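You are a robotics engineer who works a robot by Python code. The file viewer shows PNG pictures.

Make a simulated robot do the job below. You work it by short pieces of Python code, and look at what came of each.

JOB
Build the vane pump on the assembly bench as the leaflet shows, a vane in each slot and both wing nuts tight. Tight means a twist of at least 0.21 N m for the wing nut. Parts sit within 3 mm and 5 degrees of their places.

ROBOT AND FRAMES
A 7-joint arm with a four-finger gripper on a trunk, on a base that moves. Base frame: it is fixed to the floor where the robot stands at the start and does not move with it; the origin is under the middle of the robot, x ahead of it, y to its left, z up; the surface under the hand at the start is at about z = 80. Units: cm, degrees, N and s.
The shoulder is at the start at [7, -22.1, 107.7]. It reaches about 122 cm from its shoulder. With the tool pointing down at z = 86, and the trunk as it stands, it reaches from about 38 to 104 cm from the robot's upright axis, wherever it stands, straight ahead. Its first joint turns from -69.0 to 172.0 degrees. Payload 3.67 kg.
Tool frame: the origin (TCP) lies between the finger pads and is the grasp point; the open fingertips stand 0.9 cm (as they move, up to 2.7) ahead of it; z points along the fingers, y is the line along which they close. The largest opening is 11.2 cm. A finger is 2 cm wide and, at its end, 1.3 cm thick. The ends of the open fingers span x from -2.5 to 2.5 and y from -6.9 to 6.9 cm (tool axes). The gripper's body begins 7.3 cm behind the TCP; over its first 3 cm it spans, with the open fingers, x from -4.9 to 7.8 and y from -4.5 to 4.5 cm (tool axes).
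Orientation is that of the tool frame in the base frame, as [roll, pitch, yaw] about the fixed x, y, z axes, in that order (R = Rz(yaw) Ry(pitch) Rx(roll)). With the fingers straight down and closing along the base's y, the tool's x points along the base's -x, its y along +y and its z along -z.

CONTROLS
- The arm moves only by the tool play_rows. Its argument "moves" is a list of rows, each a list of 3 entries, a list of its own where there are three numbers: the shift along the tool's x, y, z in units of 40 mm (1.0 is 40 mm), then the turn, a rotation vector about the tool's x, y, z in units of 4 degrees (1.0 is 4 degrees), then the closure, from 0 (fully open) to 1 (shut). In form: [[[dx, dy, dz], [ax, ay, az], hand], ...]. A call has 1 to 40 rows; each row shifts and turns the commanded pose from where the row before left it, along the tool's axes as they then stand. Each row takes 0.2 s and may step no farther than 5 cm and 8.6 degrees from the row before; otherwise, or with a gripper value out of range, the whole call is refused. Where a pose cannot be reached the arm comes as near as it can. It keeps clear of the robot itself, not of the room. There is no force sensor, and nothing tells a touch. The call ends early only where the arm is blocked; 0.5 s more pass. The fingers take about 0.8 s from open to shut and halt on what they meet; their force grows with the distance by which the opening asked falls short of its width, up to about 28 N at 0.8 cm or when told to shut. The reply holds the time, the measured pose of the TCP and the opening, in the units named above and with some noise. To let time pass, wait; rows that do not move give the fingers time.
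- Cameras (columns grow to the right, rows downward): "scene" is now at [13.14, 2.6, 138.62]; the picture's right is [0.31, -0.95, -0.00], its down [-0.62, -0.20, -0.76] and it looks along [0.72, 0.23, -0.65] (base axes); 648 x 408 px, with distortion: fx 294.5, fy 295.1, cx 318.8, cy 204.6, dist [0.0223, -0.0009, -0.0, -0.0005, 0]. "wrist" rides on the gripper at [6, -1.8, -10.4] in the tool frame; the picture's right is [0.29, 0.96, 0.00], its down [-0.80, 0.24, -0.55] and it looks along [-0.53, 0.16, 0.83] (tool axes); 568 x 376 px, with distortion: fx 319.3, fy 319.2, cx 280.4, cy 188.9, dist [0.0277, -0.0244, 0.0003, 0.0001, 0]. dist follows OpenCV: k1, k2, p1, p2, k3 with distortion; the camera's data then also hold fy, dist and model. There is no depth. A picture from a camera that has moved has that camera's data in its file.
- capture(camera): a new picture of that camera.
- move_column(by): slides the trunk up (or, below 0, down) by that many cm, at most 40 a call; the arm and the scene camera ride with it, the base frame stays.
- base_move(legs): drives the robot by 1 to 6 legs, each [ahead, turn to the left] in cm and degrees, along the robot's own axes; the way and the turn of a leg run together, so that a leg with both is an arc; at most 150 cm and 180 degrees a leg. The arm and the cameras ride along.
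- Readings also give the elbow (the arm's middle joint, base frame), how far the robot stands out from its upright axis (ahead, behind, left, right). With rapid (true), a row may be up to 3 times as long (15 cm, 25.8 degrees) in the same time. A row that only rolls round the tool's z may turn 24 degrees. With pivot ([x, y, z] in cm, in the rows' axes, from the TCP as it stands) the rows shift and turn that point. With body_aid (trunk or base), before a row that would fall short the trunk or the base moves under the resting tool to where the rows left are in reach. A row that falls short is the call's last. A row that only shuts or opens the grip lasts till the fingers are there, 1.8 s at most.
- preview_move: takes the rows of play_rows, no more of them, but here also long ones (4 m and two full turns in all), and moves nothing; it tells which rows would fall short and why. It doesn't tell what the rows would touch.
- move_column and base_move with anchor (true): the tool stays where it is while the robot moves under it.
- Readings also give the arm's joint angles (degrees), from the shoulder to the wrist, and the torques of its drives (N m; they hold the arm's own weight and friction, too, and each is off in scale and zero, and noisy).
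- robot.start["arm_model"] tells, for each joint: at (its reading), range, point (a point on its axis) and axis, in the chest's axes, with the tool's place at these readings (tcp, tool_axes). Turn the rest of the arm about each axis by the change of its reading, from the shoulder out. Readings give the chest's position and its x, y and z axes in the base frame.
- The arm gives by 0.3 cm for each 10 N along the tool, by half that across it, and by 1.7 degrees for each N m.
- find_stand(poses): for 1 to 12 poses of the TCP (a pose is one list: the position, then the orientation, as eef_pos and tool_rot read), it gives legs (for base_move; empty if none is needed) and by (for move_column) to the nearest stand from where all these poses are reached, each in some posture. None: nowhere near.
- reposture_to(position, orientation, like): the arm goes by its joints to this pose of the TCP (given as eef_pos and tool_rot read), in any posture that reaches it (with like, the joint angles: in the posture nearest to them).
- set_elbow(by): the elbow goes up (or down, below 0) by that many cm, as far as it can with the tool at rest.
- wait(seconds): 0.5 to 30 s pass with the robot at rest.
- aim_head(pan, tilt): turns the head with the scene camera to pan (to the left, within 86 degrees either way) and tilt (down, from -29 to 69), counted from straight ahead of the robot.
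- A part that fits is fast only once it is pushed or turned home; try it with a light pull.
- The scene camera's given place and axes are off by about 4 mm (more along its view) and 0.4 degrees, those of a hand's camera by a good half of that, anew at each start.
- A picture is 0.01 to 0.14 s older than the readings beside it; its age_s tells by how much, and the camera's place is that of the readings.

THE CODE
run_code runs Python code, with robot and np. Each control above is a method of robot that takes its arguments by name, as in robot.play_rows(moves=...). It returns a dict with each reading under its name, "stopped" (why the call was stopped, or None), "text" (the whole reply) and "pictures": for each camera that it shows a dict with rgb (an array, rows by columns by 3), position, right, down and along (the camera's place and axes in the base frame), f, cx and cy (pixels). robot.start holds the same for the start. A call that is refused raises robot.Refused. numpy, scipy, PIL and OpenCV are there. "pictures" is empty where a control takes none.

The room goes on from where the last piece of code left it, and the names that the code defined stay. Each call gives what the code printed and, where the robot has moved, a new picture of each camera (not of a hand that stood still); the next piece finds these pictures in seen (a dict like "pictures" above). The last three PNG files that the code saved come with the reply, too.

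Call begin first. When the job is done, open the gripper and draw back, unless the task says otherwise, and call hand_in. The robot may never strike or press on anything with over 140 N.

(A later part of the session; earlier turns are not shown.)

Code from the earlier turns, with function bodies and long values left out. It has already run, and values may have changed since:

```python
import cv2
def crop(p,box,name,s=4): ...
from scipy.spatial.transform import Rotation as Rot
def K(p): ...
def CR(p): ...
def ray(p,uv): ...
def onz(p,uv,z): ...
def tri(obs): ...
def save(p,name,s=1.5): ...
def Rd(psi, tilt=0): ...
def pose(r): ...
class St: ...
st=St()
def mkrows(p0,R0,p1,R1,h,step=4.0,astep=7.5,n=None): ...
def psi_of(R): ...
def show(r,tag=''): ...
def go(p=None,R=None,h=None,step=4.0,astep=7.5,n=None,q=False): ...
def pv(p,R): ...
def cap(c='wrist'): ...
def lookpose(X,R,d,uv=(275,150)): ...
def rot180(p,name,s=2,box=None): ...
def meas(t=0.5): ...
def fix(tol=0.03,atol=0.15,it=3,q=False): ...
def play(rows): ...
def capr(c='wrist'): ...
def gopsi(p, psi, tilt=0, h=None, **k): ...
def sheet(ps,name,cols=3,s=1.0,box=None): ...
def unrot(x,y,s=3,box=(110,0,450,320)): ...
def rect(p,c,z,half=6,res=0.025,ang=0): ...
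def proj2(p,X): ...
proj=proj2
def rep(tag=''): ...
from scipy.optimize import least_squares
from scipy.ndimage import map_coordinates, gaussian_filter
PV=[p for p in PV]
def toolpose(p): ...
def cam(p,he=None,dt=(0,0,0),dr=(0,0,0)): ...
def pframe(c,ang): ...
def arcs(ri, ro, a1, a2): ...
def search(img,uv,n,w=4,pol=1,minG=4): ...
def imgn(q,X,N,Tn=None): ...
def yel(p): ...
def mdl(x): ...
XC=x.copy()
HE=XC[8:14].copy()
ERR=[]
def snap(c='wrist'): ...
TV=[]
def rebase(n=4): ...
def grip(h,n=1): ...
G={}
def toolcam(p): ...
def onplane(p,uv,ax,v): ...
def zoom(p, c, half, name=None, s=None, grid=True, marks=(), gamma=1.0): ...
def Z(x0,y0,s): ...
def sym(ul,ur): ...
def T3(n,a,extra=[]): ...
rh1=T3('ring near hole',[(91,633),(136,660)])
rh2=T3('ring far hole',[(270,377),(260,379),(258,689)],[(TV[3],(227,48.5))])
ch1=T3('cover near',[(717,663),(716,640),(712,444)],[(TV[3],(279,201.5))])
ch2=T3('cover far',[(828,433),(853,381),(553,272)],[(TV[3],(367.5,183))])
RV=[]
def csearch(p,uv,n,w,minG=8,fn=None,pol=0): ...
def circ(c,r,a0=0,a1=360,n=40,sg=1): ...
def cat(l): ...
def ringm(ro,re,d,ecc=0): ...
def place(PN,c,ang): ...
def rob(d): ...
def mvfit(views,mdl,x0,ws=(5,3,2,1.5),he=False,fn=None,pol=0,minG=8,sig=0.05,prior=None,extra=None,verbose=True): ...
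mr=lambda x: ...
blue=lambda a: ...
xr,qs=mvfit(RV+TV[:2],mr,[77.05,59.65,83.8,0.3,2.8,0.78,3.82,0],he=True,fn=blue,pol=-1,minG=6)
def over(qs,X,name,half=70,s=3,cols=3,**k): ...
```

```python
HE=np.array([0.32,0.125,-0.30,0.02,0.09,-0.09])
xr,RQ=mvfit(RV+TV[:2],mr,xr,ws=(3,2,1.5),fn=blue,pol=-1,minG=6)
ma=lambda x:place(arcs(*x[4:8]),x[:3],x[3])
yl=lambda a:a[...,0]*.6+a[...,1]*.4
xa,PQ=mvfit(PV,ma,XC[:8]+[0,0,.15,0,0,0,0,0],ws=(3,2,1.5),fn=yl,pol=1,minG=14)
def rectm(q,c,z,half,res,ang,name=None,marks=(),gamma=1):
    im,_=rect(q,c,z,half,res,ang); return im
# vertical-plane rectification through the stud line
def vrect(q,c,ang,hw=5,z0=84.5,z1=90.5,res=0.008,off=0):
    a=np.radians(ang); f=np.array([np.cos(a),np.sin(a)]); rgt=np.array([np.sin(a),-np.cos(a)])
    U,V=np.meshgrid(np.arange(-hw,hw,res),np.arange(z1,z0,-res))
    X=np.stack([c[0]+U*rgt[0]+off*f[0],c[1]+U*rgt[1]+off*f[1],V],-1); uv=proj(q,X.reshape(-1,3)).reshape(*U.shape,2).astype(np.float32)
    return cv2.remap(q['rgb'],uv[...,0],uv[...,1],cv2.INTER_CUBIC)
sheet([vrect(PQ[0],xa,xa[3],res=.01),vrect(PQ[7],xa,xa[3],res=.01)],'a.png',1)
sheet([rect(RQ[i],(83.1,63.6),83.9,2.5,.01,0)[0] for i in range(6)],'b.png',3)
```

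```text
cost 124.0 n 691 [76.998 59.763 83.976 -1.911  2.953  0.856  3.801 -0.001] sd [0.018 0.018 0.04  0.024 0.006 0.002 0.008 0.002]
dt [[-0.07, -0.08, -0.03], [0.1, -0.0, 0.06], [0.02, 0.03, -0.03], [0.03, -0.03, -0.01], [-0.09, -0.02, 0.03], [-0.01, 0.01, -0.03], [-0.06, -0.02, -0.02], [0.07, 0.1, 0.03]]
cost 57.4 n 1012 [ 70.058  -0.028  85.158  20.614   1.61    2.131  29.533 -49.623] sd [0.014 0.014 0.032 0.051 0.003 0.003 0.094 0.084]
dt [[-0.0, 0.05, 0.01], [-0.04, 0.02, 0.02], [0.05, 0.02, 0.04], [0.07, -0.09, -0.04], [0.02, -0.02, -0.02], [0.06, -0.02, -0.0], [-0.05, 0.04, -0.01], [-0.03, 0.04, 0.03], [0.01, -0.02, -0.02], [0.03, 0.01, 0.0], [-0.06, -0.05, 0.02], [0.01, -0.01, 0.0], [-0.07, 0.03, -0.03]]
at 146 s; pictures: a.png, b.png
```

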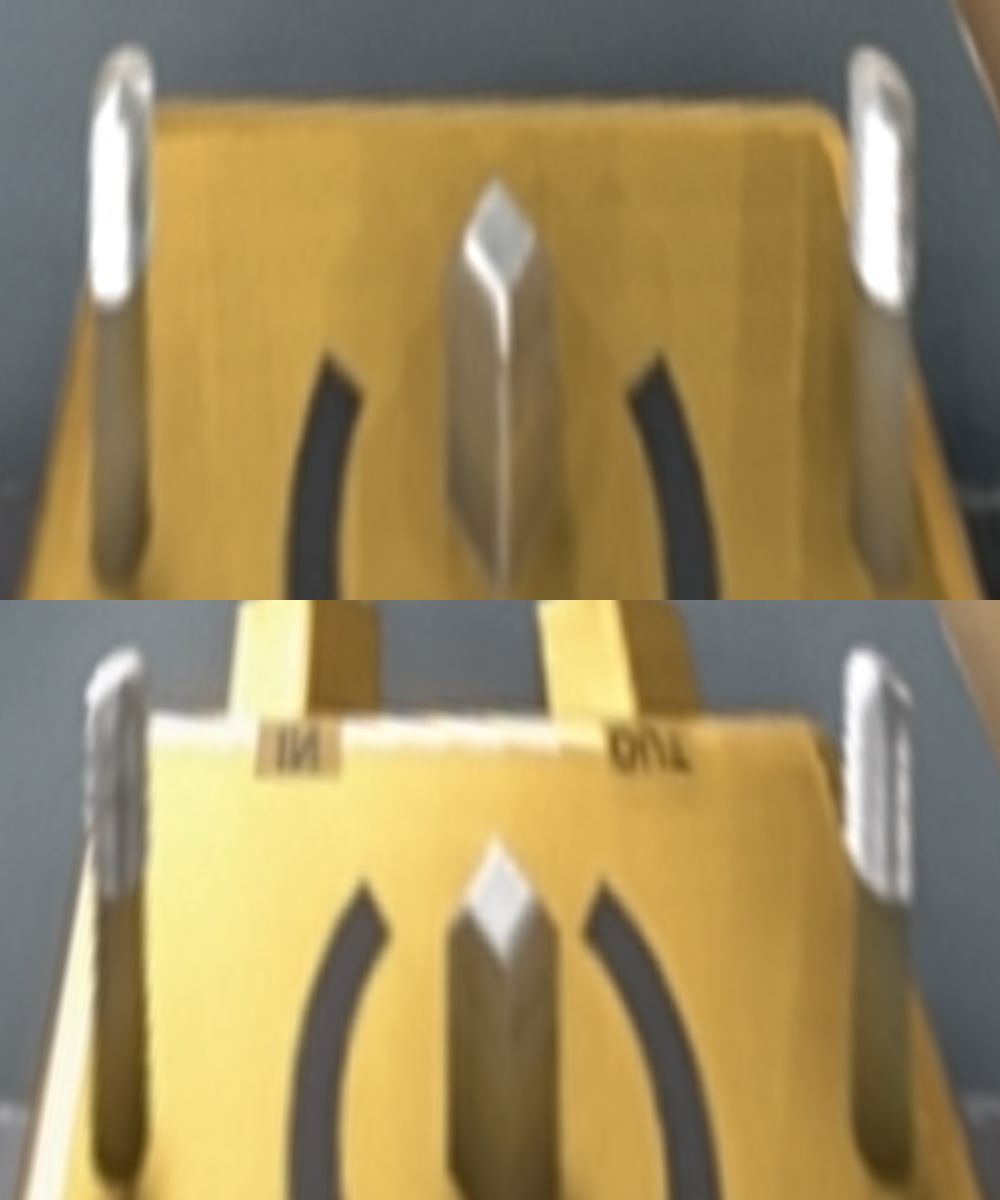

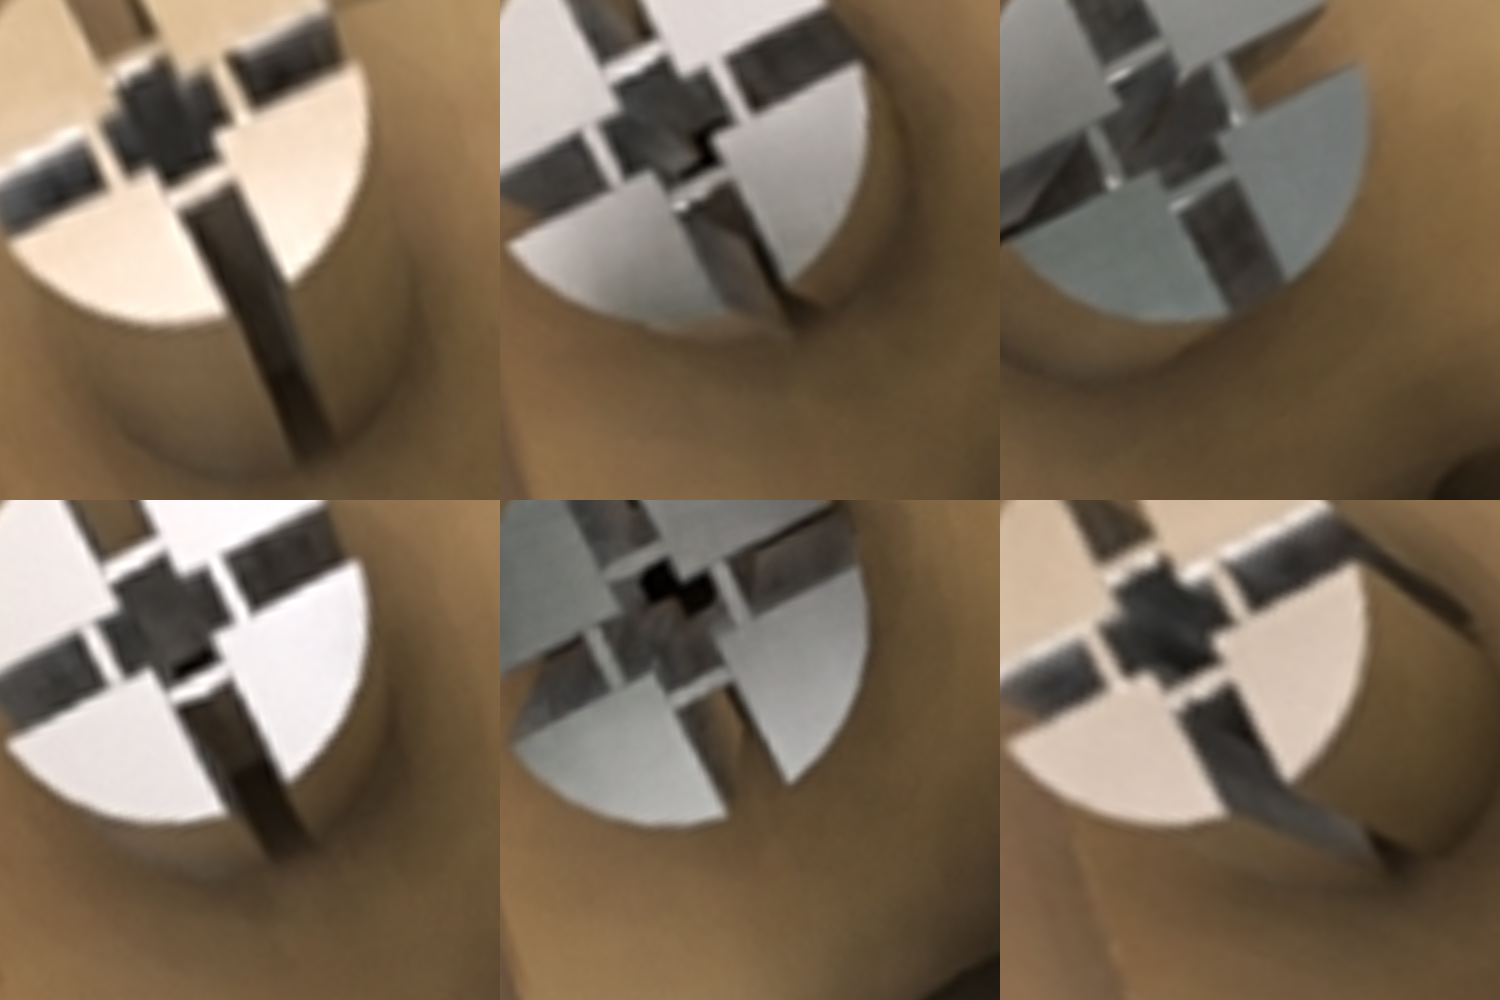

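```python
def rotm(r,hw,r0=0.75):
    l=[]
    for k in range(4):
        l.append(circ([0,0,0],r,90*k+16,90*k+74,10))
        a=np.radians(90*k); e=np.array([np.cos(a),np.sin(a),0]); t=np.array([-np.sin(a),np.cos(a),0]); s=np.linspace(r0,r-0.2,7)[:,None]
        l+=[(s*e+hw*t,-np.tile(t,(7,1))),(s*e-hw*t,np.tile(t,(7,1)))]
    return cat(l)
mo=lambda x:place(rotm(*x[4:6]),x[:3],x[3])
xo,OQ=mvfit(RV,mo,[84.37,64.45,83.9,25,2.0,0.35],ws=(3,2,1.5),fn=blue,pol=-1,minG=6)
sheet([(255*(rect(OQ[i],xo,xo[2],2.2,.009,xo[3])[0]/255.)**.7).astype(np.uint8) for i in range(6)],'b.png',3)
# shaft top
def sqm(h):
    l=[]
    for k in range(4):
        a=np.radians(90*k); e=np.array([np.cos(a),np.sin(a),0]); t=np.array([-np.sin(a),np.cos(a),0]); s=np.linspace(-.6,.6,5)[:,None]*h
        l.append((h*e+s*t,np.tile(e,(5,1))))
    return cat(l)
c,B=pframe(xa[:3],xa[3])
SH=c+np.array([0.2,0,2.65])@B
sheet([rect(PQ[i],SH,SH[2],1.2,.007,xa[3])[0] for i in range(12)],'a.png',4)
```

```text
cost 102.7 n 565 [84.352 64.433 83.944 27.414  2.001  0.335] sd [0.025 0.023 0.051 0.051 0.006 0.002]
dt [[-0.05, -0.06, -0.04], [0.1, 0.02, 0.04], [-0.0, 0.05, -0.01], [0.04, -0.02, -0.06], [-0.08, -0.01, 0.08], [-0.01, 0.02, -0.01]]
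at 146 s; pictures: b.png, a.png
```

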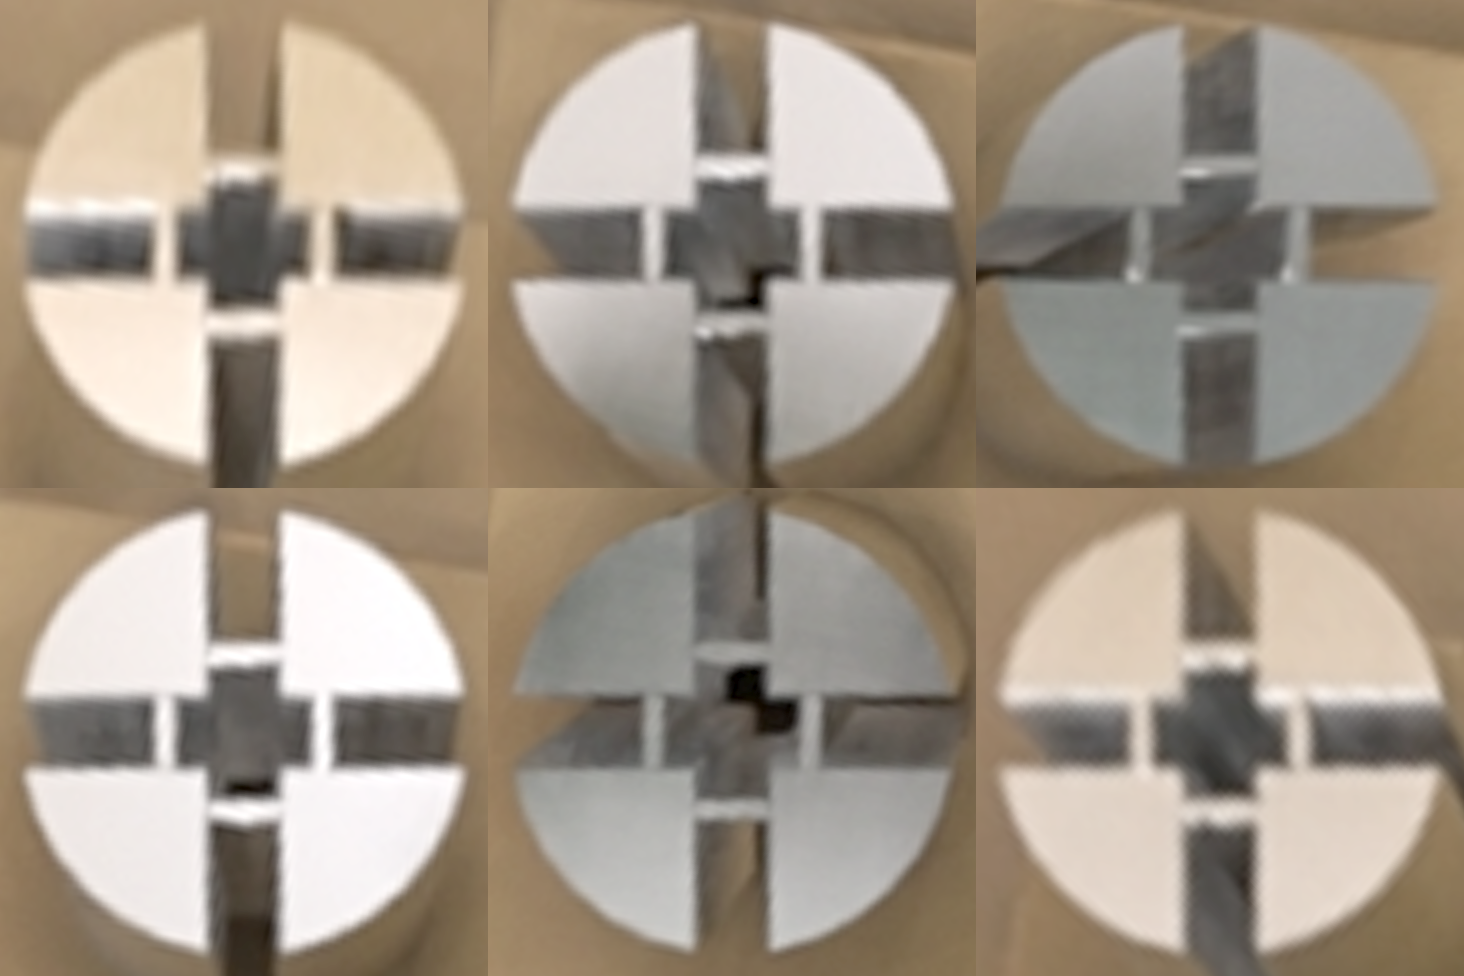

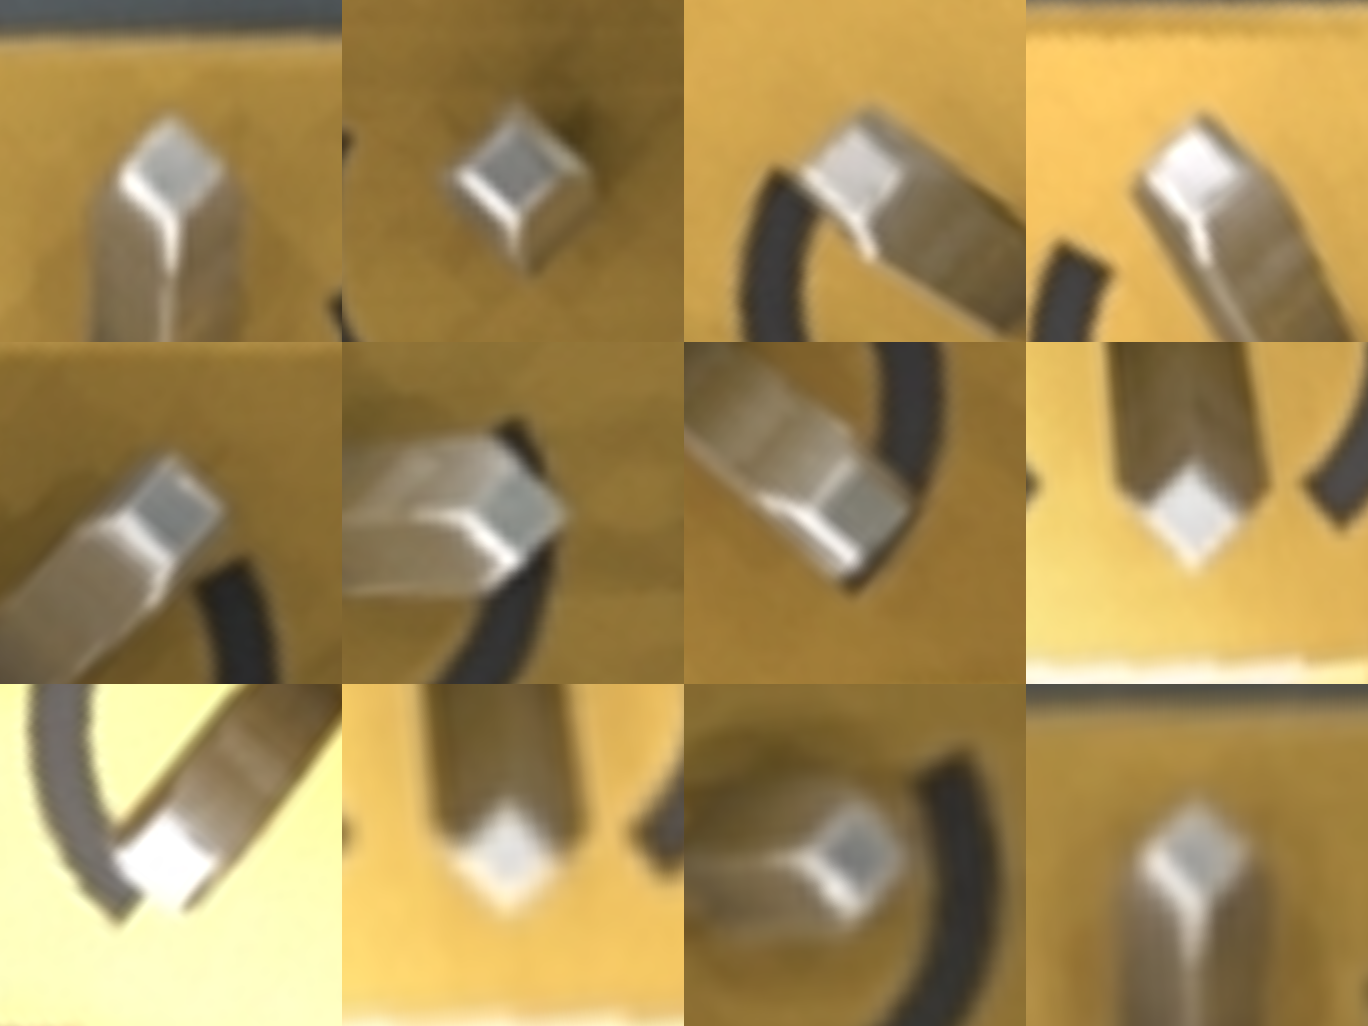

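```python
PC,PB=pframe(xa[:3],xa[3]); PANG=xa[3]
loc=lambda X:(np.array(X)-PC)@PB.T
def T4(a): 
    X,e=tri([(PQ[i],unrot(*u)) for i,u in enumerate(a) if u is not None]); print(loc(X),np.round(e,1).tolist()); return X
T4([(316,296),(325,181),(635,240)]);T4([(180,882),(277,774),(140,474)]);T4([(950,945),(932,826)]);
T4([(321,512),(349,464),(430,363)]);T4([(832,546),(857,476),(706,791)])
T4([(389,366),(370,425),(455,266)]);T4([(803,392),(808,437),(681,582)]);T4([(588,424),(588,436),(563,452)])
sheet([rect(PQ[i],PC,82.75,9,.036,PANG)[0] for i in (1,5,7,9,10,11)],'a.png',3)
```

```text
[ 7.885  7.873 -3.31 ] [[-0.6, -0.3], [0.7, -0.1], [-0.3, 0.2]]
[-7.822  7.791 -3.198] [[-0.5, -0.1], [0.3, 0.2], [0.1, -0.0]]
[-7.827 -7.853 -3.266] [[-0.9, -0.3], [0.7, 0.3]]
[-0.072  6.    -1.558] [[-0.5, -0.5], [-0.2, 0.9], [0.8, 0.3]]
[ 0.016 -6.028 -1.789] [[-0.5, -0.3], [0.3, 0.1], [-0.2, 0.4]]
[0.043 3.797 4.539] [[0.7, -0.0], [-0.7, -0.3], [-0.3, 0.3]]
[ 0.037 -3.784  4.524] [[-0.2, 0.6], [1.1, -0.7], [-0.7, -0.7]]
[ 0.196 -0.01   2.734] [[0.0, 0.4], [0.2, -0.0], [0.1, -0.4]]
at 146 s; pictures: a.png
```

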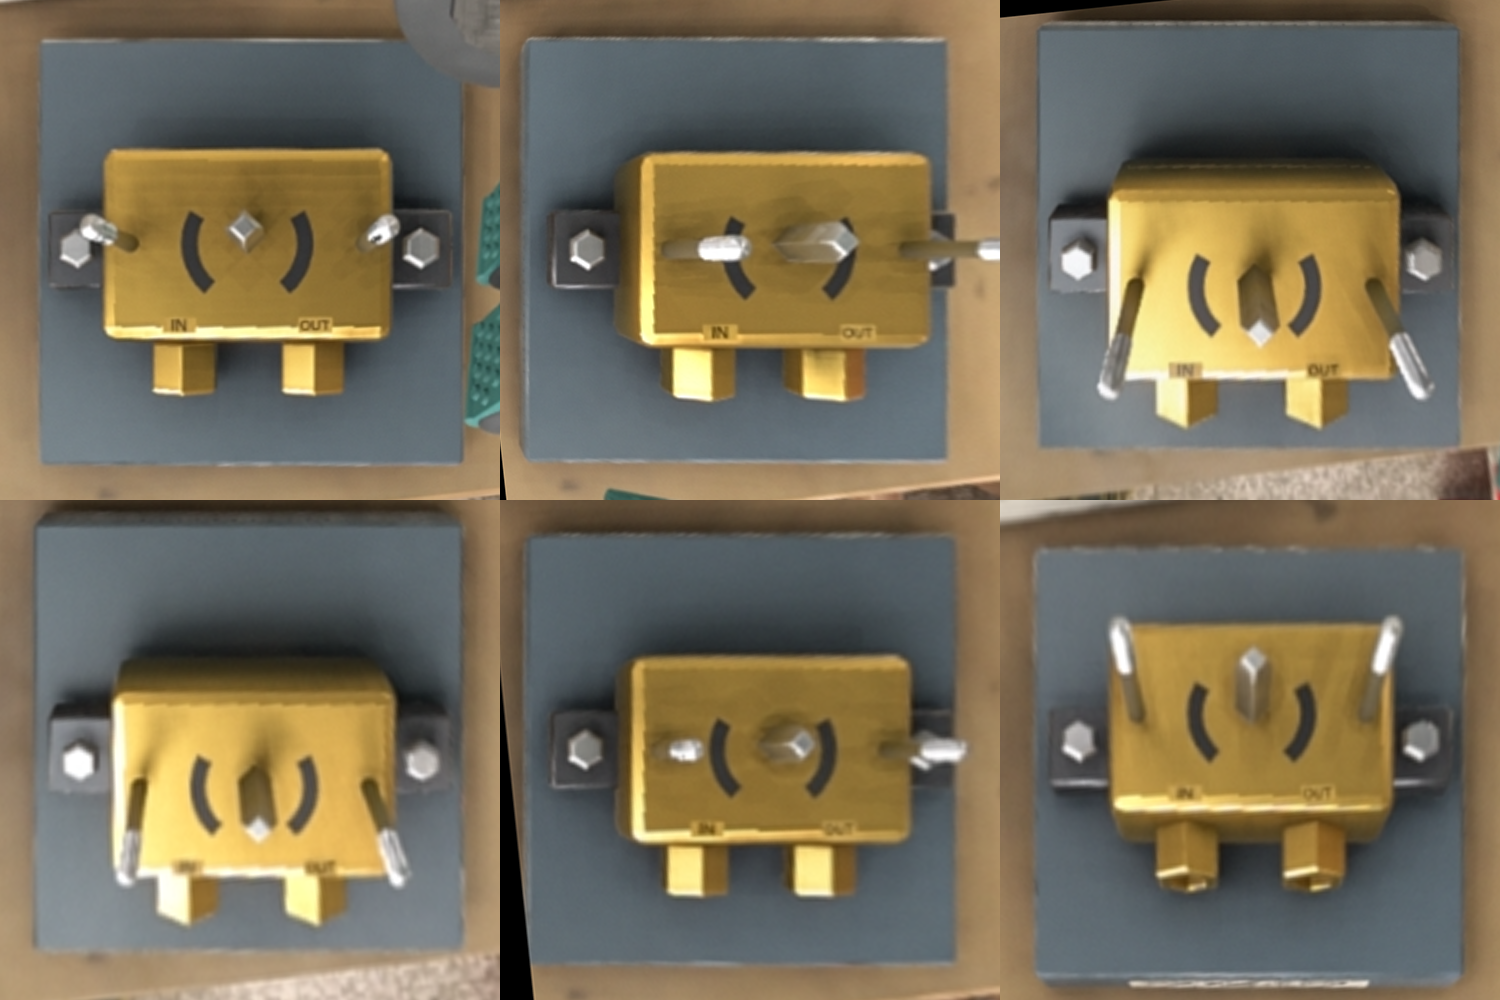

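```python
rebase(6)
def hw(w): return float(np.clip(1-w/11.19,0,1))
gopsi([xr[0],xr[1],90],xr[3],h=hw(7.6)); p=snap(); print(ERR[-1],p['w'])
x1,q1=mvfit([p],lambda x:mr(np.r_[x,xr[4:]]),xr[:4],ws=(5,3,2,1.5),fn=blue,pol=-1,minG=6,sig=1e-3)
go([xr[0],xr[1],84.7],step=1.5); p=snap(); print(ERR[-1])
def intool(q,X): t,R=q['T']; return (np.array(X)-t)@R
x1,q1=mvfit([p],lambda x:mr(np.r_[x,xr[4:]]),xr[:4],ws=(5,3,2,1.5),fn=blue,pol=-1,minG=6,sig=1e-3)
print(intool(p,x1[:3]), x1[3]-psi_of(p['T'][1]))
zoom(p,(284,188),(284,188),'a.png',2,marks=[(proj(p,mr(np.r_[x1,xr[4:]])[0]),'red')]);
```

```text
rebase [ 0.001  0.016  0.061 -0.14  -0.099 -0.1  ]
[ 0.034  0.038 -0.04   0.098 -0.119 -0.076] 7.56
cost 13.9 n 74 [77.009 59.737 83.98  -1.955] sd [0.007 0.003 0.013 0.058]
dt [[0.0, 0.0, 0.0]]
 t 149.8 pos [76.94 59.79 84.56] psi -2.0 z [ 0.002  0.002 -1.   ] w 7.56 err [-0.058  0.027 -0.14 ] aerr [ 0.1 -0.1 -0.1] stop None
[ 0.014 -0.05  -0.064  0.151 -0.115 -0.013]
cost 13.5 n 80 [77.067 59.753 83.923 -1.925] sd [0.005 0.003 0.007 0.045]
dt [[0.0, 0.0, 0.0]]
[-0.052  0.041  0.713] -0.00020323785615605772
zoom a.png x0,y0,s= 0 0 2
at 150 s; pictures: scene, wrist, a.png
```

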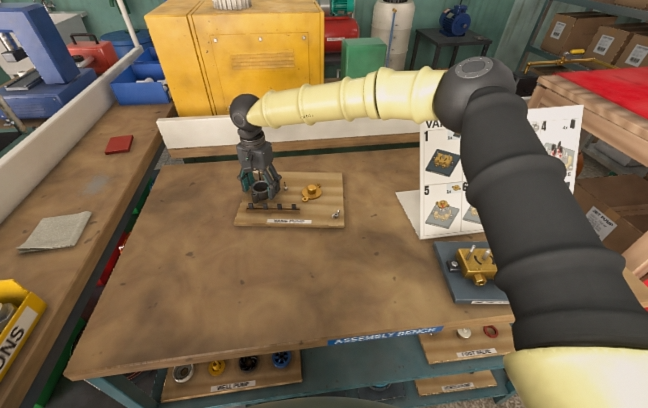

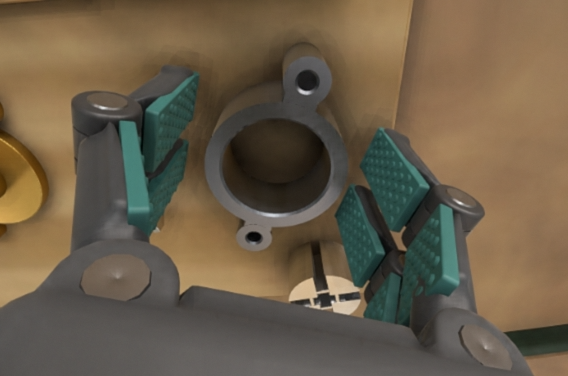

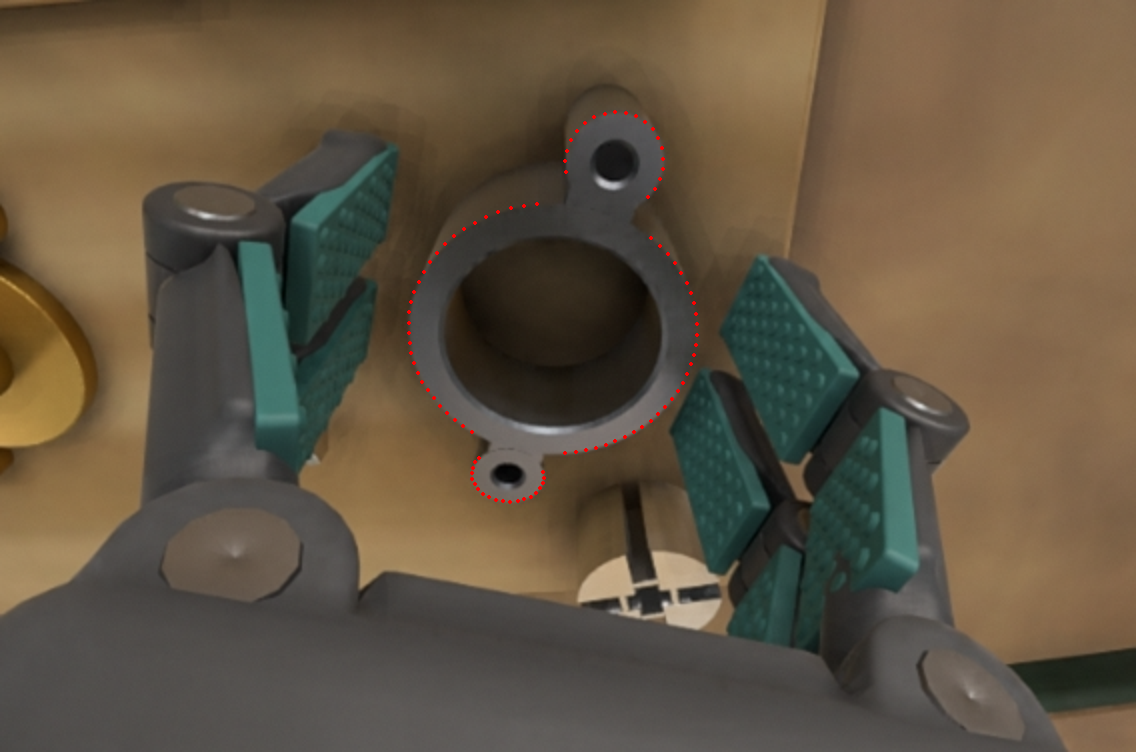

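```python
for w in (6.6,6.1,5.6,4.9): print(grip(hw(w)))
RD0=Rd(0)
def toolview(p):
    # camera expressed in a z-up frame fixed to the tool (x = -tool x, y = tool y, z = -tool z)
    q=dict(p); q['fp']=np.zeros(3); q['fR']=RD0; return cam(q)
def fit6(p,PN,x0,ws=(5,3,2,1.5),fn=None,pol=0,minG=6,prior=(1,1,1,10,3,3),mask=None,v=True):
    # x = position, yaw, tilt about x, tilt about y ; p is a placed camera
    x=np.array(x0,float); x0=x.copy()
    def m(x):
        R=Rot.from_euler('zxy',x[3:6],degrees=True).as_matrix(); return x[:3]+PN[0]@R.T,PN[1]@R.T,R
    for w in ws:
        X,N,R=m(x); Tn=PN[2]@R.T if len(PN)>2 else np.cross(N,R[:,2]); uv,n=imgn(p,X,N,Tn); e,ok,b=csearch(p,uv,n,w,minG,fn,pol)
        if mask is not None: ok&=mask(p,e,n)
        f=lambda x:np.r_[rob(((proj(p,m(x)[0])-e)*n).sum(1)[ok]/max(.3,w/5)),(x-x0)/np.array(prior)]
        s=least_squares(f,x,max_nfev=20); x=s.x
    d=((proj(p,m(x)[0])-e)*n).sum(1); inl=ok&(abs(d)<0.7)
    if v: print('fit',x,'sd',np.sqrt(np.diag(np.linalg.inv(s.jac.T@s.jac))),'inl',inl.sum(),'/',len(ok))
    return x,m(x)[0],inl
RING=ringm(2.953,0.856,3.80)
p=snap(); fit6(toolview(p),RING,[0,0,-.7,0,0,0],fn=blue,pol=-1)
go(st.p+[0,0,1.0],step=0.5); go(st.p+[0,0,11],step=3)
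p=snap(); tv=toolview(p); xh,X,inl=fit6(tv,RING,[0,0,-.7,0,0,0],fn=blue,pol=-1); print(p['w'])
zoom(p,(284,150),(140,140),'a.png',3,marks=[(proj(tv,X),'red')]);
```

```text
6.6
6.06
5.8
5.8
fit [ 0.032 -0.02  -0.696 -0.003 -0.081 -0.019] sd [0.005 0.003 0.012 0.056 0.189 0.15 ] inl 72 / 100
 t 154.0 pos [77.  59.8 85.7] psi -2.0 z [ 0.     0.002 -1.   ] w 5.8 err [0.002 0.037 0.   ] aerr [ 0.1 -0.  -0.1] stop None
 t 155.2 pos [77.19 60.05 96.71] psi -2.0 z [ 0.     0.002 -1.   ] w 5.8 err [0.192 0.287 0.01 ] aerr [ 0.1 -0.  -0.1] stop None
fit [ 0.038 -0.019 -0.687 -0.045 -0.288  0.147] sd [0.017 0.005 0.025 0.151 0.383 0.268] inl 35 / 100
5.8
zoom a.png x0,y0,s= 144 10 3
at 156 s; pictures: scene, wrist, a.png
```

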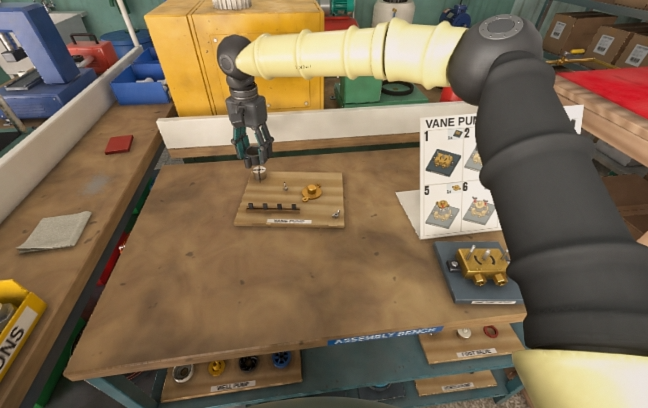

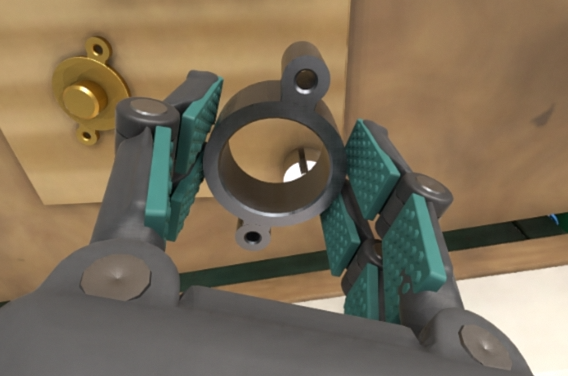

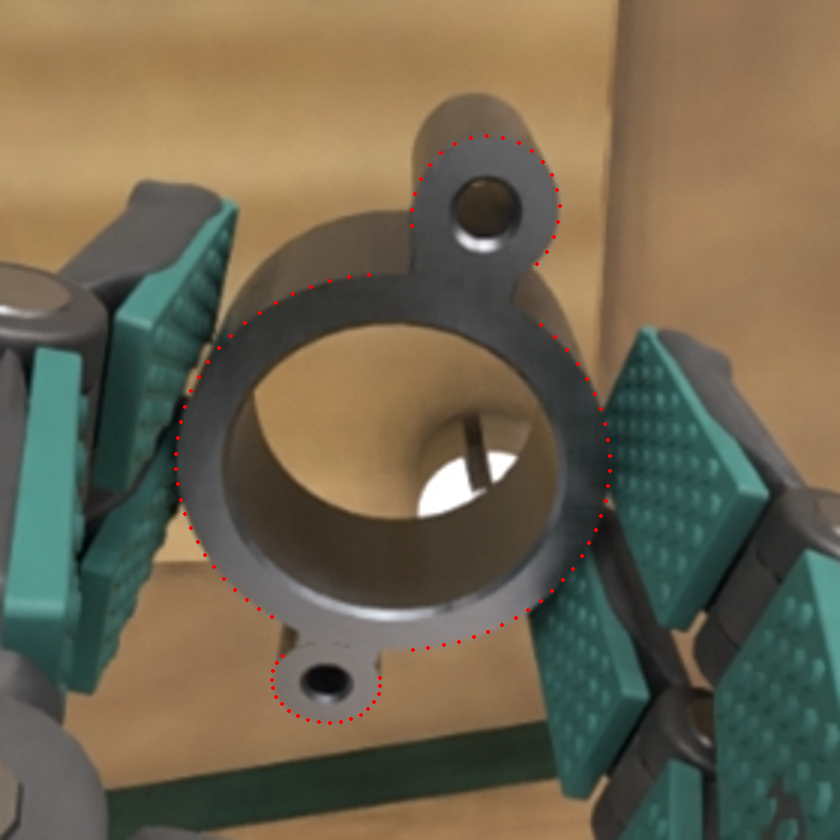

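```python
z=Z(144,10,3)
print(onplane(tv,z(478,93),0,-4.62), onplane(tv,z(410,211),0,-2.83))
for zz in (-3.4,-3.5,-3.6): print(onplane(tv,z(390,520),2,zz),onplane(tv,z(405,324),2,-.69))
RH=np.array([0.035,-0.02,-0.69])
def Rz(a): return Rot.from_euler('z',a,degrees=True).as_matrix()
psi=PANG-90
tgt=PC-Rz(psi)@RH*[1,1,0]
gopsi([tgt[0],tgt[1],97],psi,step=3.5,astep=6); go([tgt[0],tgt[1],94.3],step=1)
p=snap(); print(ERR[-1]); print(st.r['joint angles'])
def seg(a,b,n,nrm,Tn=None):
    P=np.linspace(a,b,n); d=np.array(b,float)-a; return P,np.tile(np.array(nrm,float),(n,1)),np.tile(d/np.linalg.norm(d),(n,1))
def wire():
    l=[]
    for s in (1,-1):
        l+=[circ([0,3.8*s,4.55],0.17,n=10)[0],circ([0,3.8*s,4.2],0.3,n=14)[0],circ([0,3.8*s,0],0.3,n=14)[0],circ([0,6*s,-1.6],0.6,n=14)[0]]
        l+=[np.linspace([7.85*s,-7.85,-3.27],[7.85*s,7.85,-3.27],40),np.linspace([-7.85,7.85*s,-3.27],[7.85,7.85*s,-3.27],40)]
    l.append(arcs(*xa[4:8])[0]); return PC+np.concatenate(l)@PB
zoom(p,(284,150),(170,150),'a.png',3,marks=[(proj(p,wire()),'red')]);
```

```text
[-4.62  -0.24  -3.327] [-2.83 -0.65 -3.55]
[ 2.265  0.524 -3.4  ] [-2.225 -0.532 -0.69 ]
[ 2.327  0.54  -3.5  ] [-2.225 -0.532 -0.69 ]
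[ 2.389  0.556 -3.6  ] [-2.225 -0.532 -0.69 ]
 t 160.8 pos [70.08  0.07 94.32] psi -69.4 z [ 0.001 -0.002 -1.   ] w 5.8 err [0.016 0.059 0.02 ] aerr [-0.1 -0.  -0. ] stop None
[ 0.043 -0.062 -0.046 -0.085 -0.063 -0.006]
[139.3, 83.1, 50.3, 131.7, 100.1, 93.6, -38.1]
zoom a.png x0,y0,s= 114 0 3
at 161 s; pictures: scene, wrist, a.png
```

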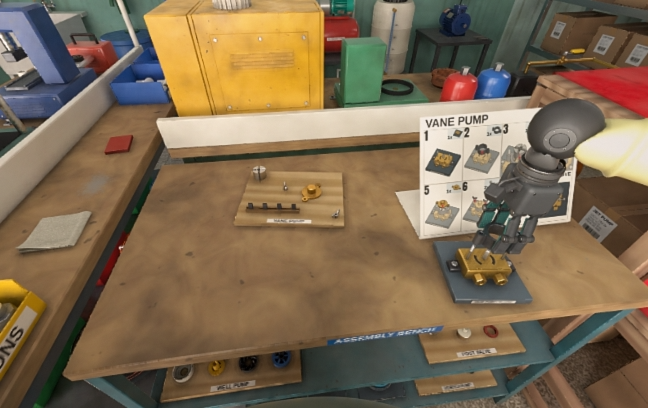

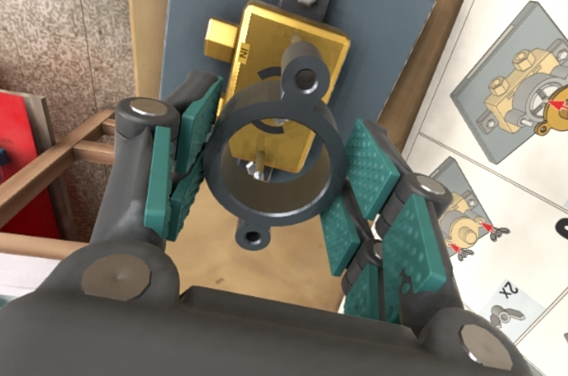

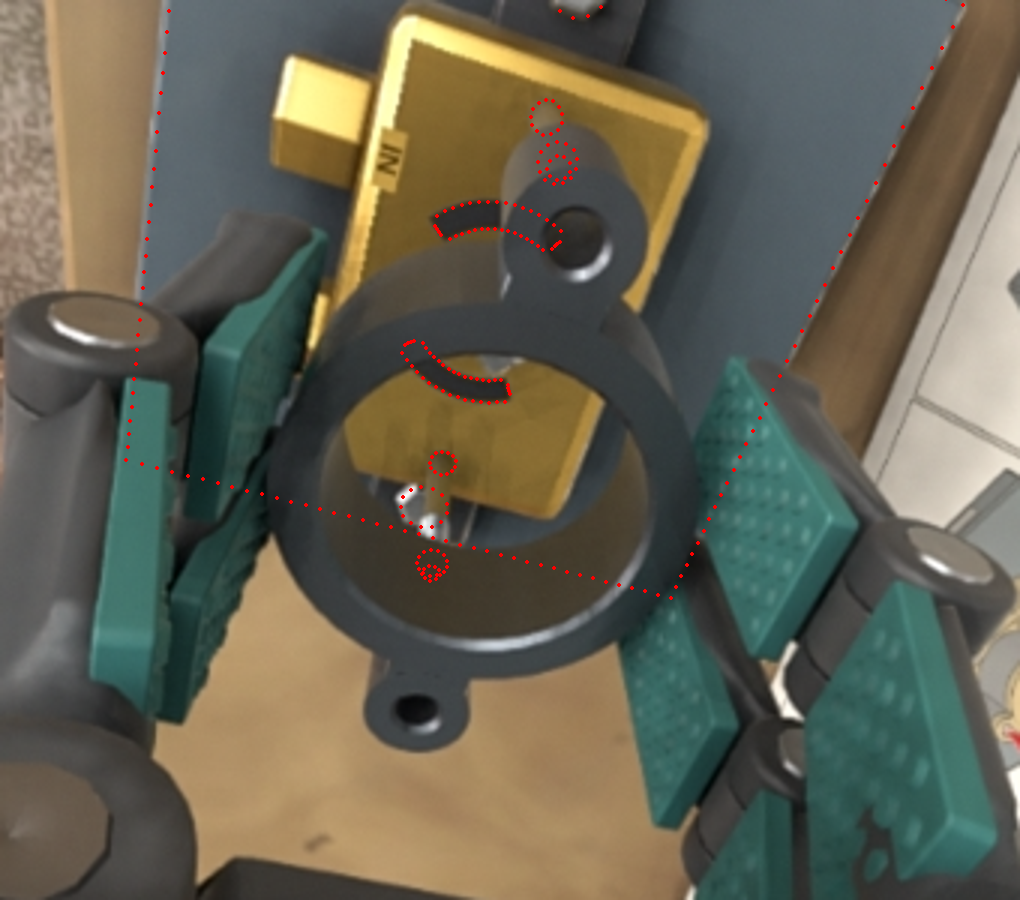

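```python
ARC=arcs(*xa[4:8])
def locate(p,PN,c,ang,fn,pol,minG=10,ws=(4,2.5,1.5,1),mask=None,v=True):
    x,X,inl=fit6(p,PN,[*c,ang,0,0],ws=ws,fn=fn,pol=pol,minG=minG,prior=(.07,.07,.07,.08,.05,.05),mask=mask,v=False)
    d=np.array(c)-x[:3]; t=p['T'][0]+d
    if v: print('locate: shift',d,'dang %.2f'%(ang-x[3]),'inl',inl.sum(),'tool in pump frame',loc(t),'psi-PANG %.2f'%(psi_of(p['T'][1])+ang-x[3]-PANG),'tilt',np.degrees(p['T'][1][:2,2]@PB[:2,:2].T).round(2),'cmd',loc(st.p))
    return t,X[inl]
def ringcheck():
    p=snap(); t,X=locate(p,ARC,PC,PANG,yl,1,14)
    tv=toolview(p); xh,Xr,inl=fit6(tv,RING,[*RH,0,0,0],ws=(3,2,1.5),prior=(.3,.3,.3,3,1,1))
    Rw=p['T'][1]@RD0.T
    print('ring bottom centre in pump frame',loc(t+Rw@(xh[:3]+[0,0,-2.8])),'w',p['w'],st.r['joint torques'])
    zoom(p,(284,140),(130,140),'a.png',3,marks=[(proj(p,X),'red'),(proj(tv,Xr[inl]),'lime')]); return p
ringcheck()
go(st.p+[0,0,-0.8],step=.4); p=ringcheck()
```

```text
locate: shift [ 0.046 -0.012 -0.013] dang -0.01 inl 48 tool in pump frame [ 0.083 -0.068  9.077] psi-PANG -90.02 tilt [ 0.03 -0.1 ] cmd [0.02  0.035 9.142]
fit [ 0.043 -0.019 -0.726 -0.062 -0.055 -0.069] sd [0.005 0.003 0.012 0.055 0.18  0.151] inl 77 / 100
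ring bottom centre in pump frame [ 0.066 -0.117  5.551] w 5.8 [25.74, -23.45, 18.01, -2.19, -0.18, 0.54, -0.25]
zoom a.png x0,y0,s= 154 0 3
 t 163.0 pos [70.14  0.01 93.45] psi -69.4 z [ 0.001 -0.002 -1.   ] w 5.8 err [ 0.076 -0.001 -0.05 ] aerr [-0.1 -0.  -0. ] stop None
locate: shift [-0.024 -0.044 -0.014] dang -0.02 inl 51 tool in pump frame [ 0.08  -0.112  8.292] psi-PANG -90.02 tilt [ 0.04 -0.07] cmd [0.02  0.035 8.342]
fit [ 0.041 -0.018 -0.728 -0.084 -0.092 -0.137] sd [0.006 0.003 0.013 0.056 0.189 0.155] inl 69 / 100
ring bottom centre in pump frame [ 0.064 -0.157  4.765] w 5.8 [26.12, -22.89, 17.93, -2.46, -0.04, 0.29, -0.28]
zoom a.png x0,y0,s= 154 0 3
at 164 s; pictures: scene, wrist, a.png
```

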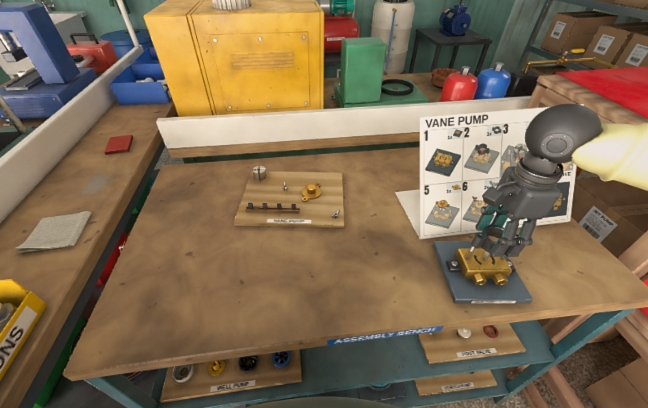

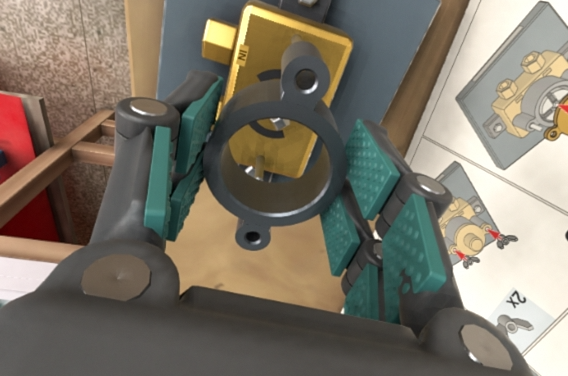

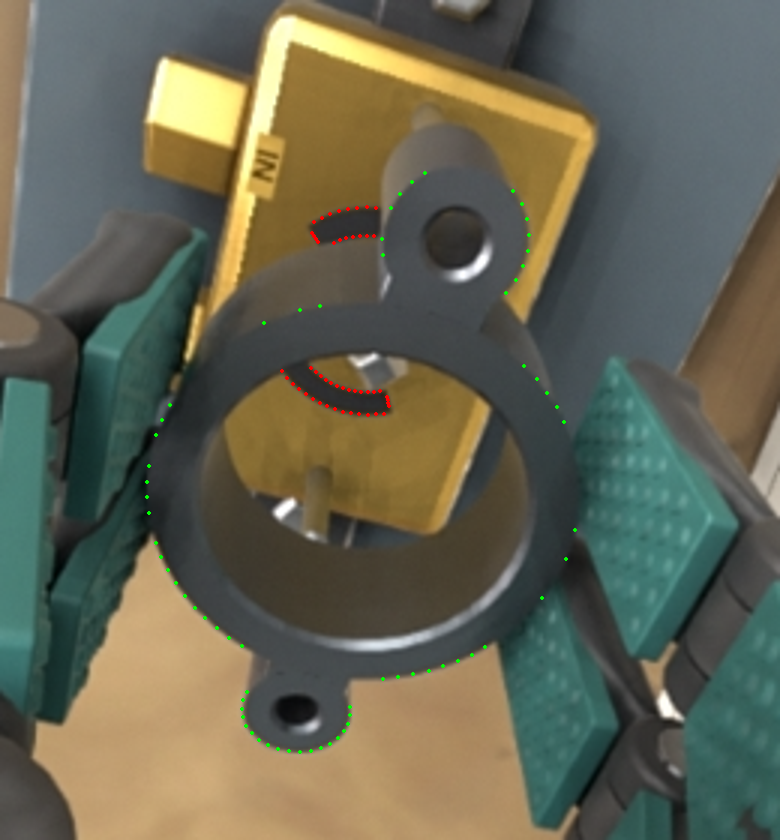

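```python
def dl(f=0,l=0,u=0,**k): return go(st.p+np.array([f,l,u])@PB,q=True,**k)
dl(-0.055,0.15,0); p=ringcheck()
dl(0,0,-0.3,n=2); p=ringcheck()
dl(0,0,-0.3,n=2); p=ringcheck()
```

```text
locate: shift [-0.041 -0.016 -0.076] dang -0.00 inl 44 tool in pump frame [0.008 0.118 8.323] psi-PANG -90.01 tilt [ 0.03 -0.12] cmd [-0.035  0.185  8.342]
fit [ 0.042 -0.02  -0.729 -0.059  0.007 -0.106] sd [0.006 0.003 0.012 0.059 0.195 0.158] inl 68 / 100
ring bottom centre in pump frame [-0.01   0.069  4.795] w 5.8 [25.67, -23.04, 17.71, -2.84, -0.04, 0.38, -0.15]
zoom a.png x0,y0,s= 154 0 3
locate: shift [ 0.095 -0.01  -0.02 ] dang -0.00 inl 44 tool in pump frame [0.058 0.15  8.084] psi-PANG -89.98 tilt [ 0.04 -0.09] cmd [-0.035  0.185  8.042]
fit [ 0.041 -0.018 -0.729 -0.078 -0.06  -0.142] sd [0.006 0.003 0.012 0.056 0.186 0.154] inl 69 / 100
ring bottom centre in pump frame [0.042 0.104 4.555] w 5.8 [26.44, -23.14, 17.59, -2.05, -0.31, 0.45, -0.17]
zoom a.png x0,y0,s= 154 0 3
locate: shift [ 0.023 -0.018 -0.056] dang -0.01 inl 44 tool in pump frame [0.01  0.085 7.822] psi-PANG -90.02 tilt [ 0.18 -0.08] cmd [-0.035  0.185  7.742]
fit [ 0.045 -0.018 -0.727 -0.048 -0.099 -0.031] sd [0.006 0.003 0.012 0.055 0.182 0.152] inl 72 / 100
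ring bottom centre in pump frame [0.003 0.035 4.294] w 5.8 [25.0, -22.59, 16.6, -1.59, 0.5, 0.35, -0.28]
zoom a.png x0,y0,s= 154 0 3
at 167 s; pictures: scene, wrist, a.png
```

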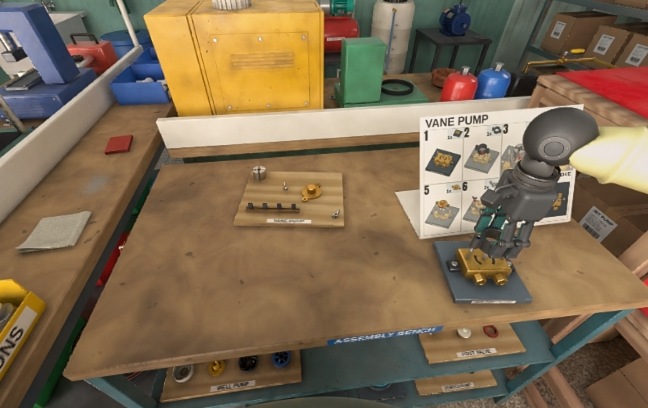

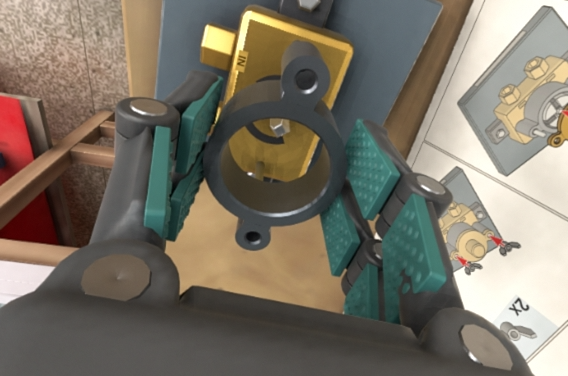

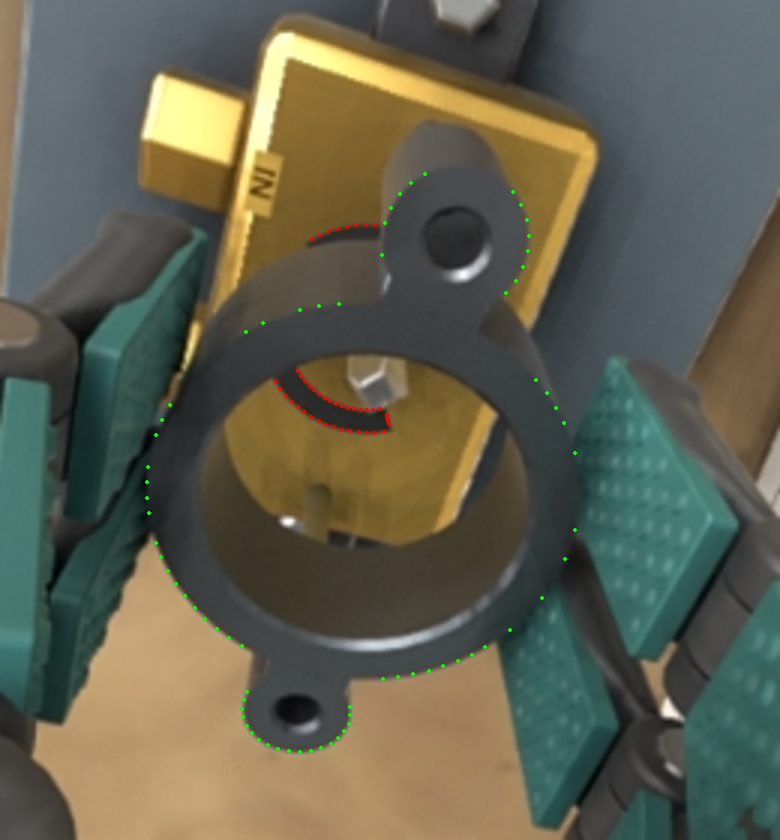

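```python
for d in (0.3,0.4,0.6):
    dl(0,-0.01,-d,n=2); p=ringcheck()
    lag=p['T'][0][2]-st.p[2]; print('lag',lag)
    if lag>0.3: break
```

```text
locate: shift [ 0.036 -0.065 -0.038] dang -0.03 inl 46 tool in pump frame [0.009 0.072 7.387] psi-PANG -90.03 tilt [ 0.15 -0.12] cmd [-0.035  0.175  7.442]
fit [ 0.042 -0.019 -0.726 -0.064 -0.049 -0.067] sd [0.006 0.003 0.012 0.055 0.188 0.155] inl 70 / 100
ring bottom centre in pump frame [-0.001  0.023  3.861] w 5.8 [25.52, -24.31, 18.43, -1.26, 0.68, 0.45, -0.17]
zoom a.png x0,y0,s= 154 0 3
lag -0.016846017817456982
locate: shift [-0.05   0.004 -0.127] dang -0.01 inl 42 tool in pump frame [-0.001  0.04   6.966] psi-PANG -90.02 tilt [ 0.15 -0.1 ] cmd [-0.035  0.165  7.042]
fit [ 0.044 -0.018 -0.73  -0.078 -0.105 -0.09 ] sd [0.006 0.003 0.013 0.056 0.181 0.15 ] inl 71 / 100
ring bottom centre in pump frame [-0.01  -0.01   3.436] w 5.8 [24.81, -23.08, 17.62, -0.02, 0.72, 0.38, -0.2]
zoom a.png x0,y0,s= 154 0 3
lag 0.05136730101314413
locate: shift [ 0.006 -0.027 -0.042] dang 0.00 inl 38 tool in pump frame [-0.01   0.075  6.386] psi-PANG -89.97 tilt [ 0.14 -0.07] cmd [-0.035  0.155  6.442]
fit [ 0.045 -0.019 -0.724 -0.066 -0.077 -0.007] sd [0.006 0.003 0.012 0.056 0.181 0.154] inl 71 / 100
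ring bottom centre in pump frame [-0.02   0.026  2.862] w 5.8 [24.94, -23.03, 17.06, -1.56, 0.36, 0.61, -0.08]
zoom a.png x0,y0,s= 154 0 3
lag -0.014143235546001165
at 171 s; pictures: scene, wrist, a.png
```

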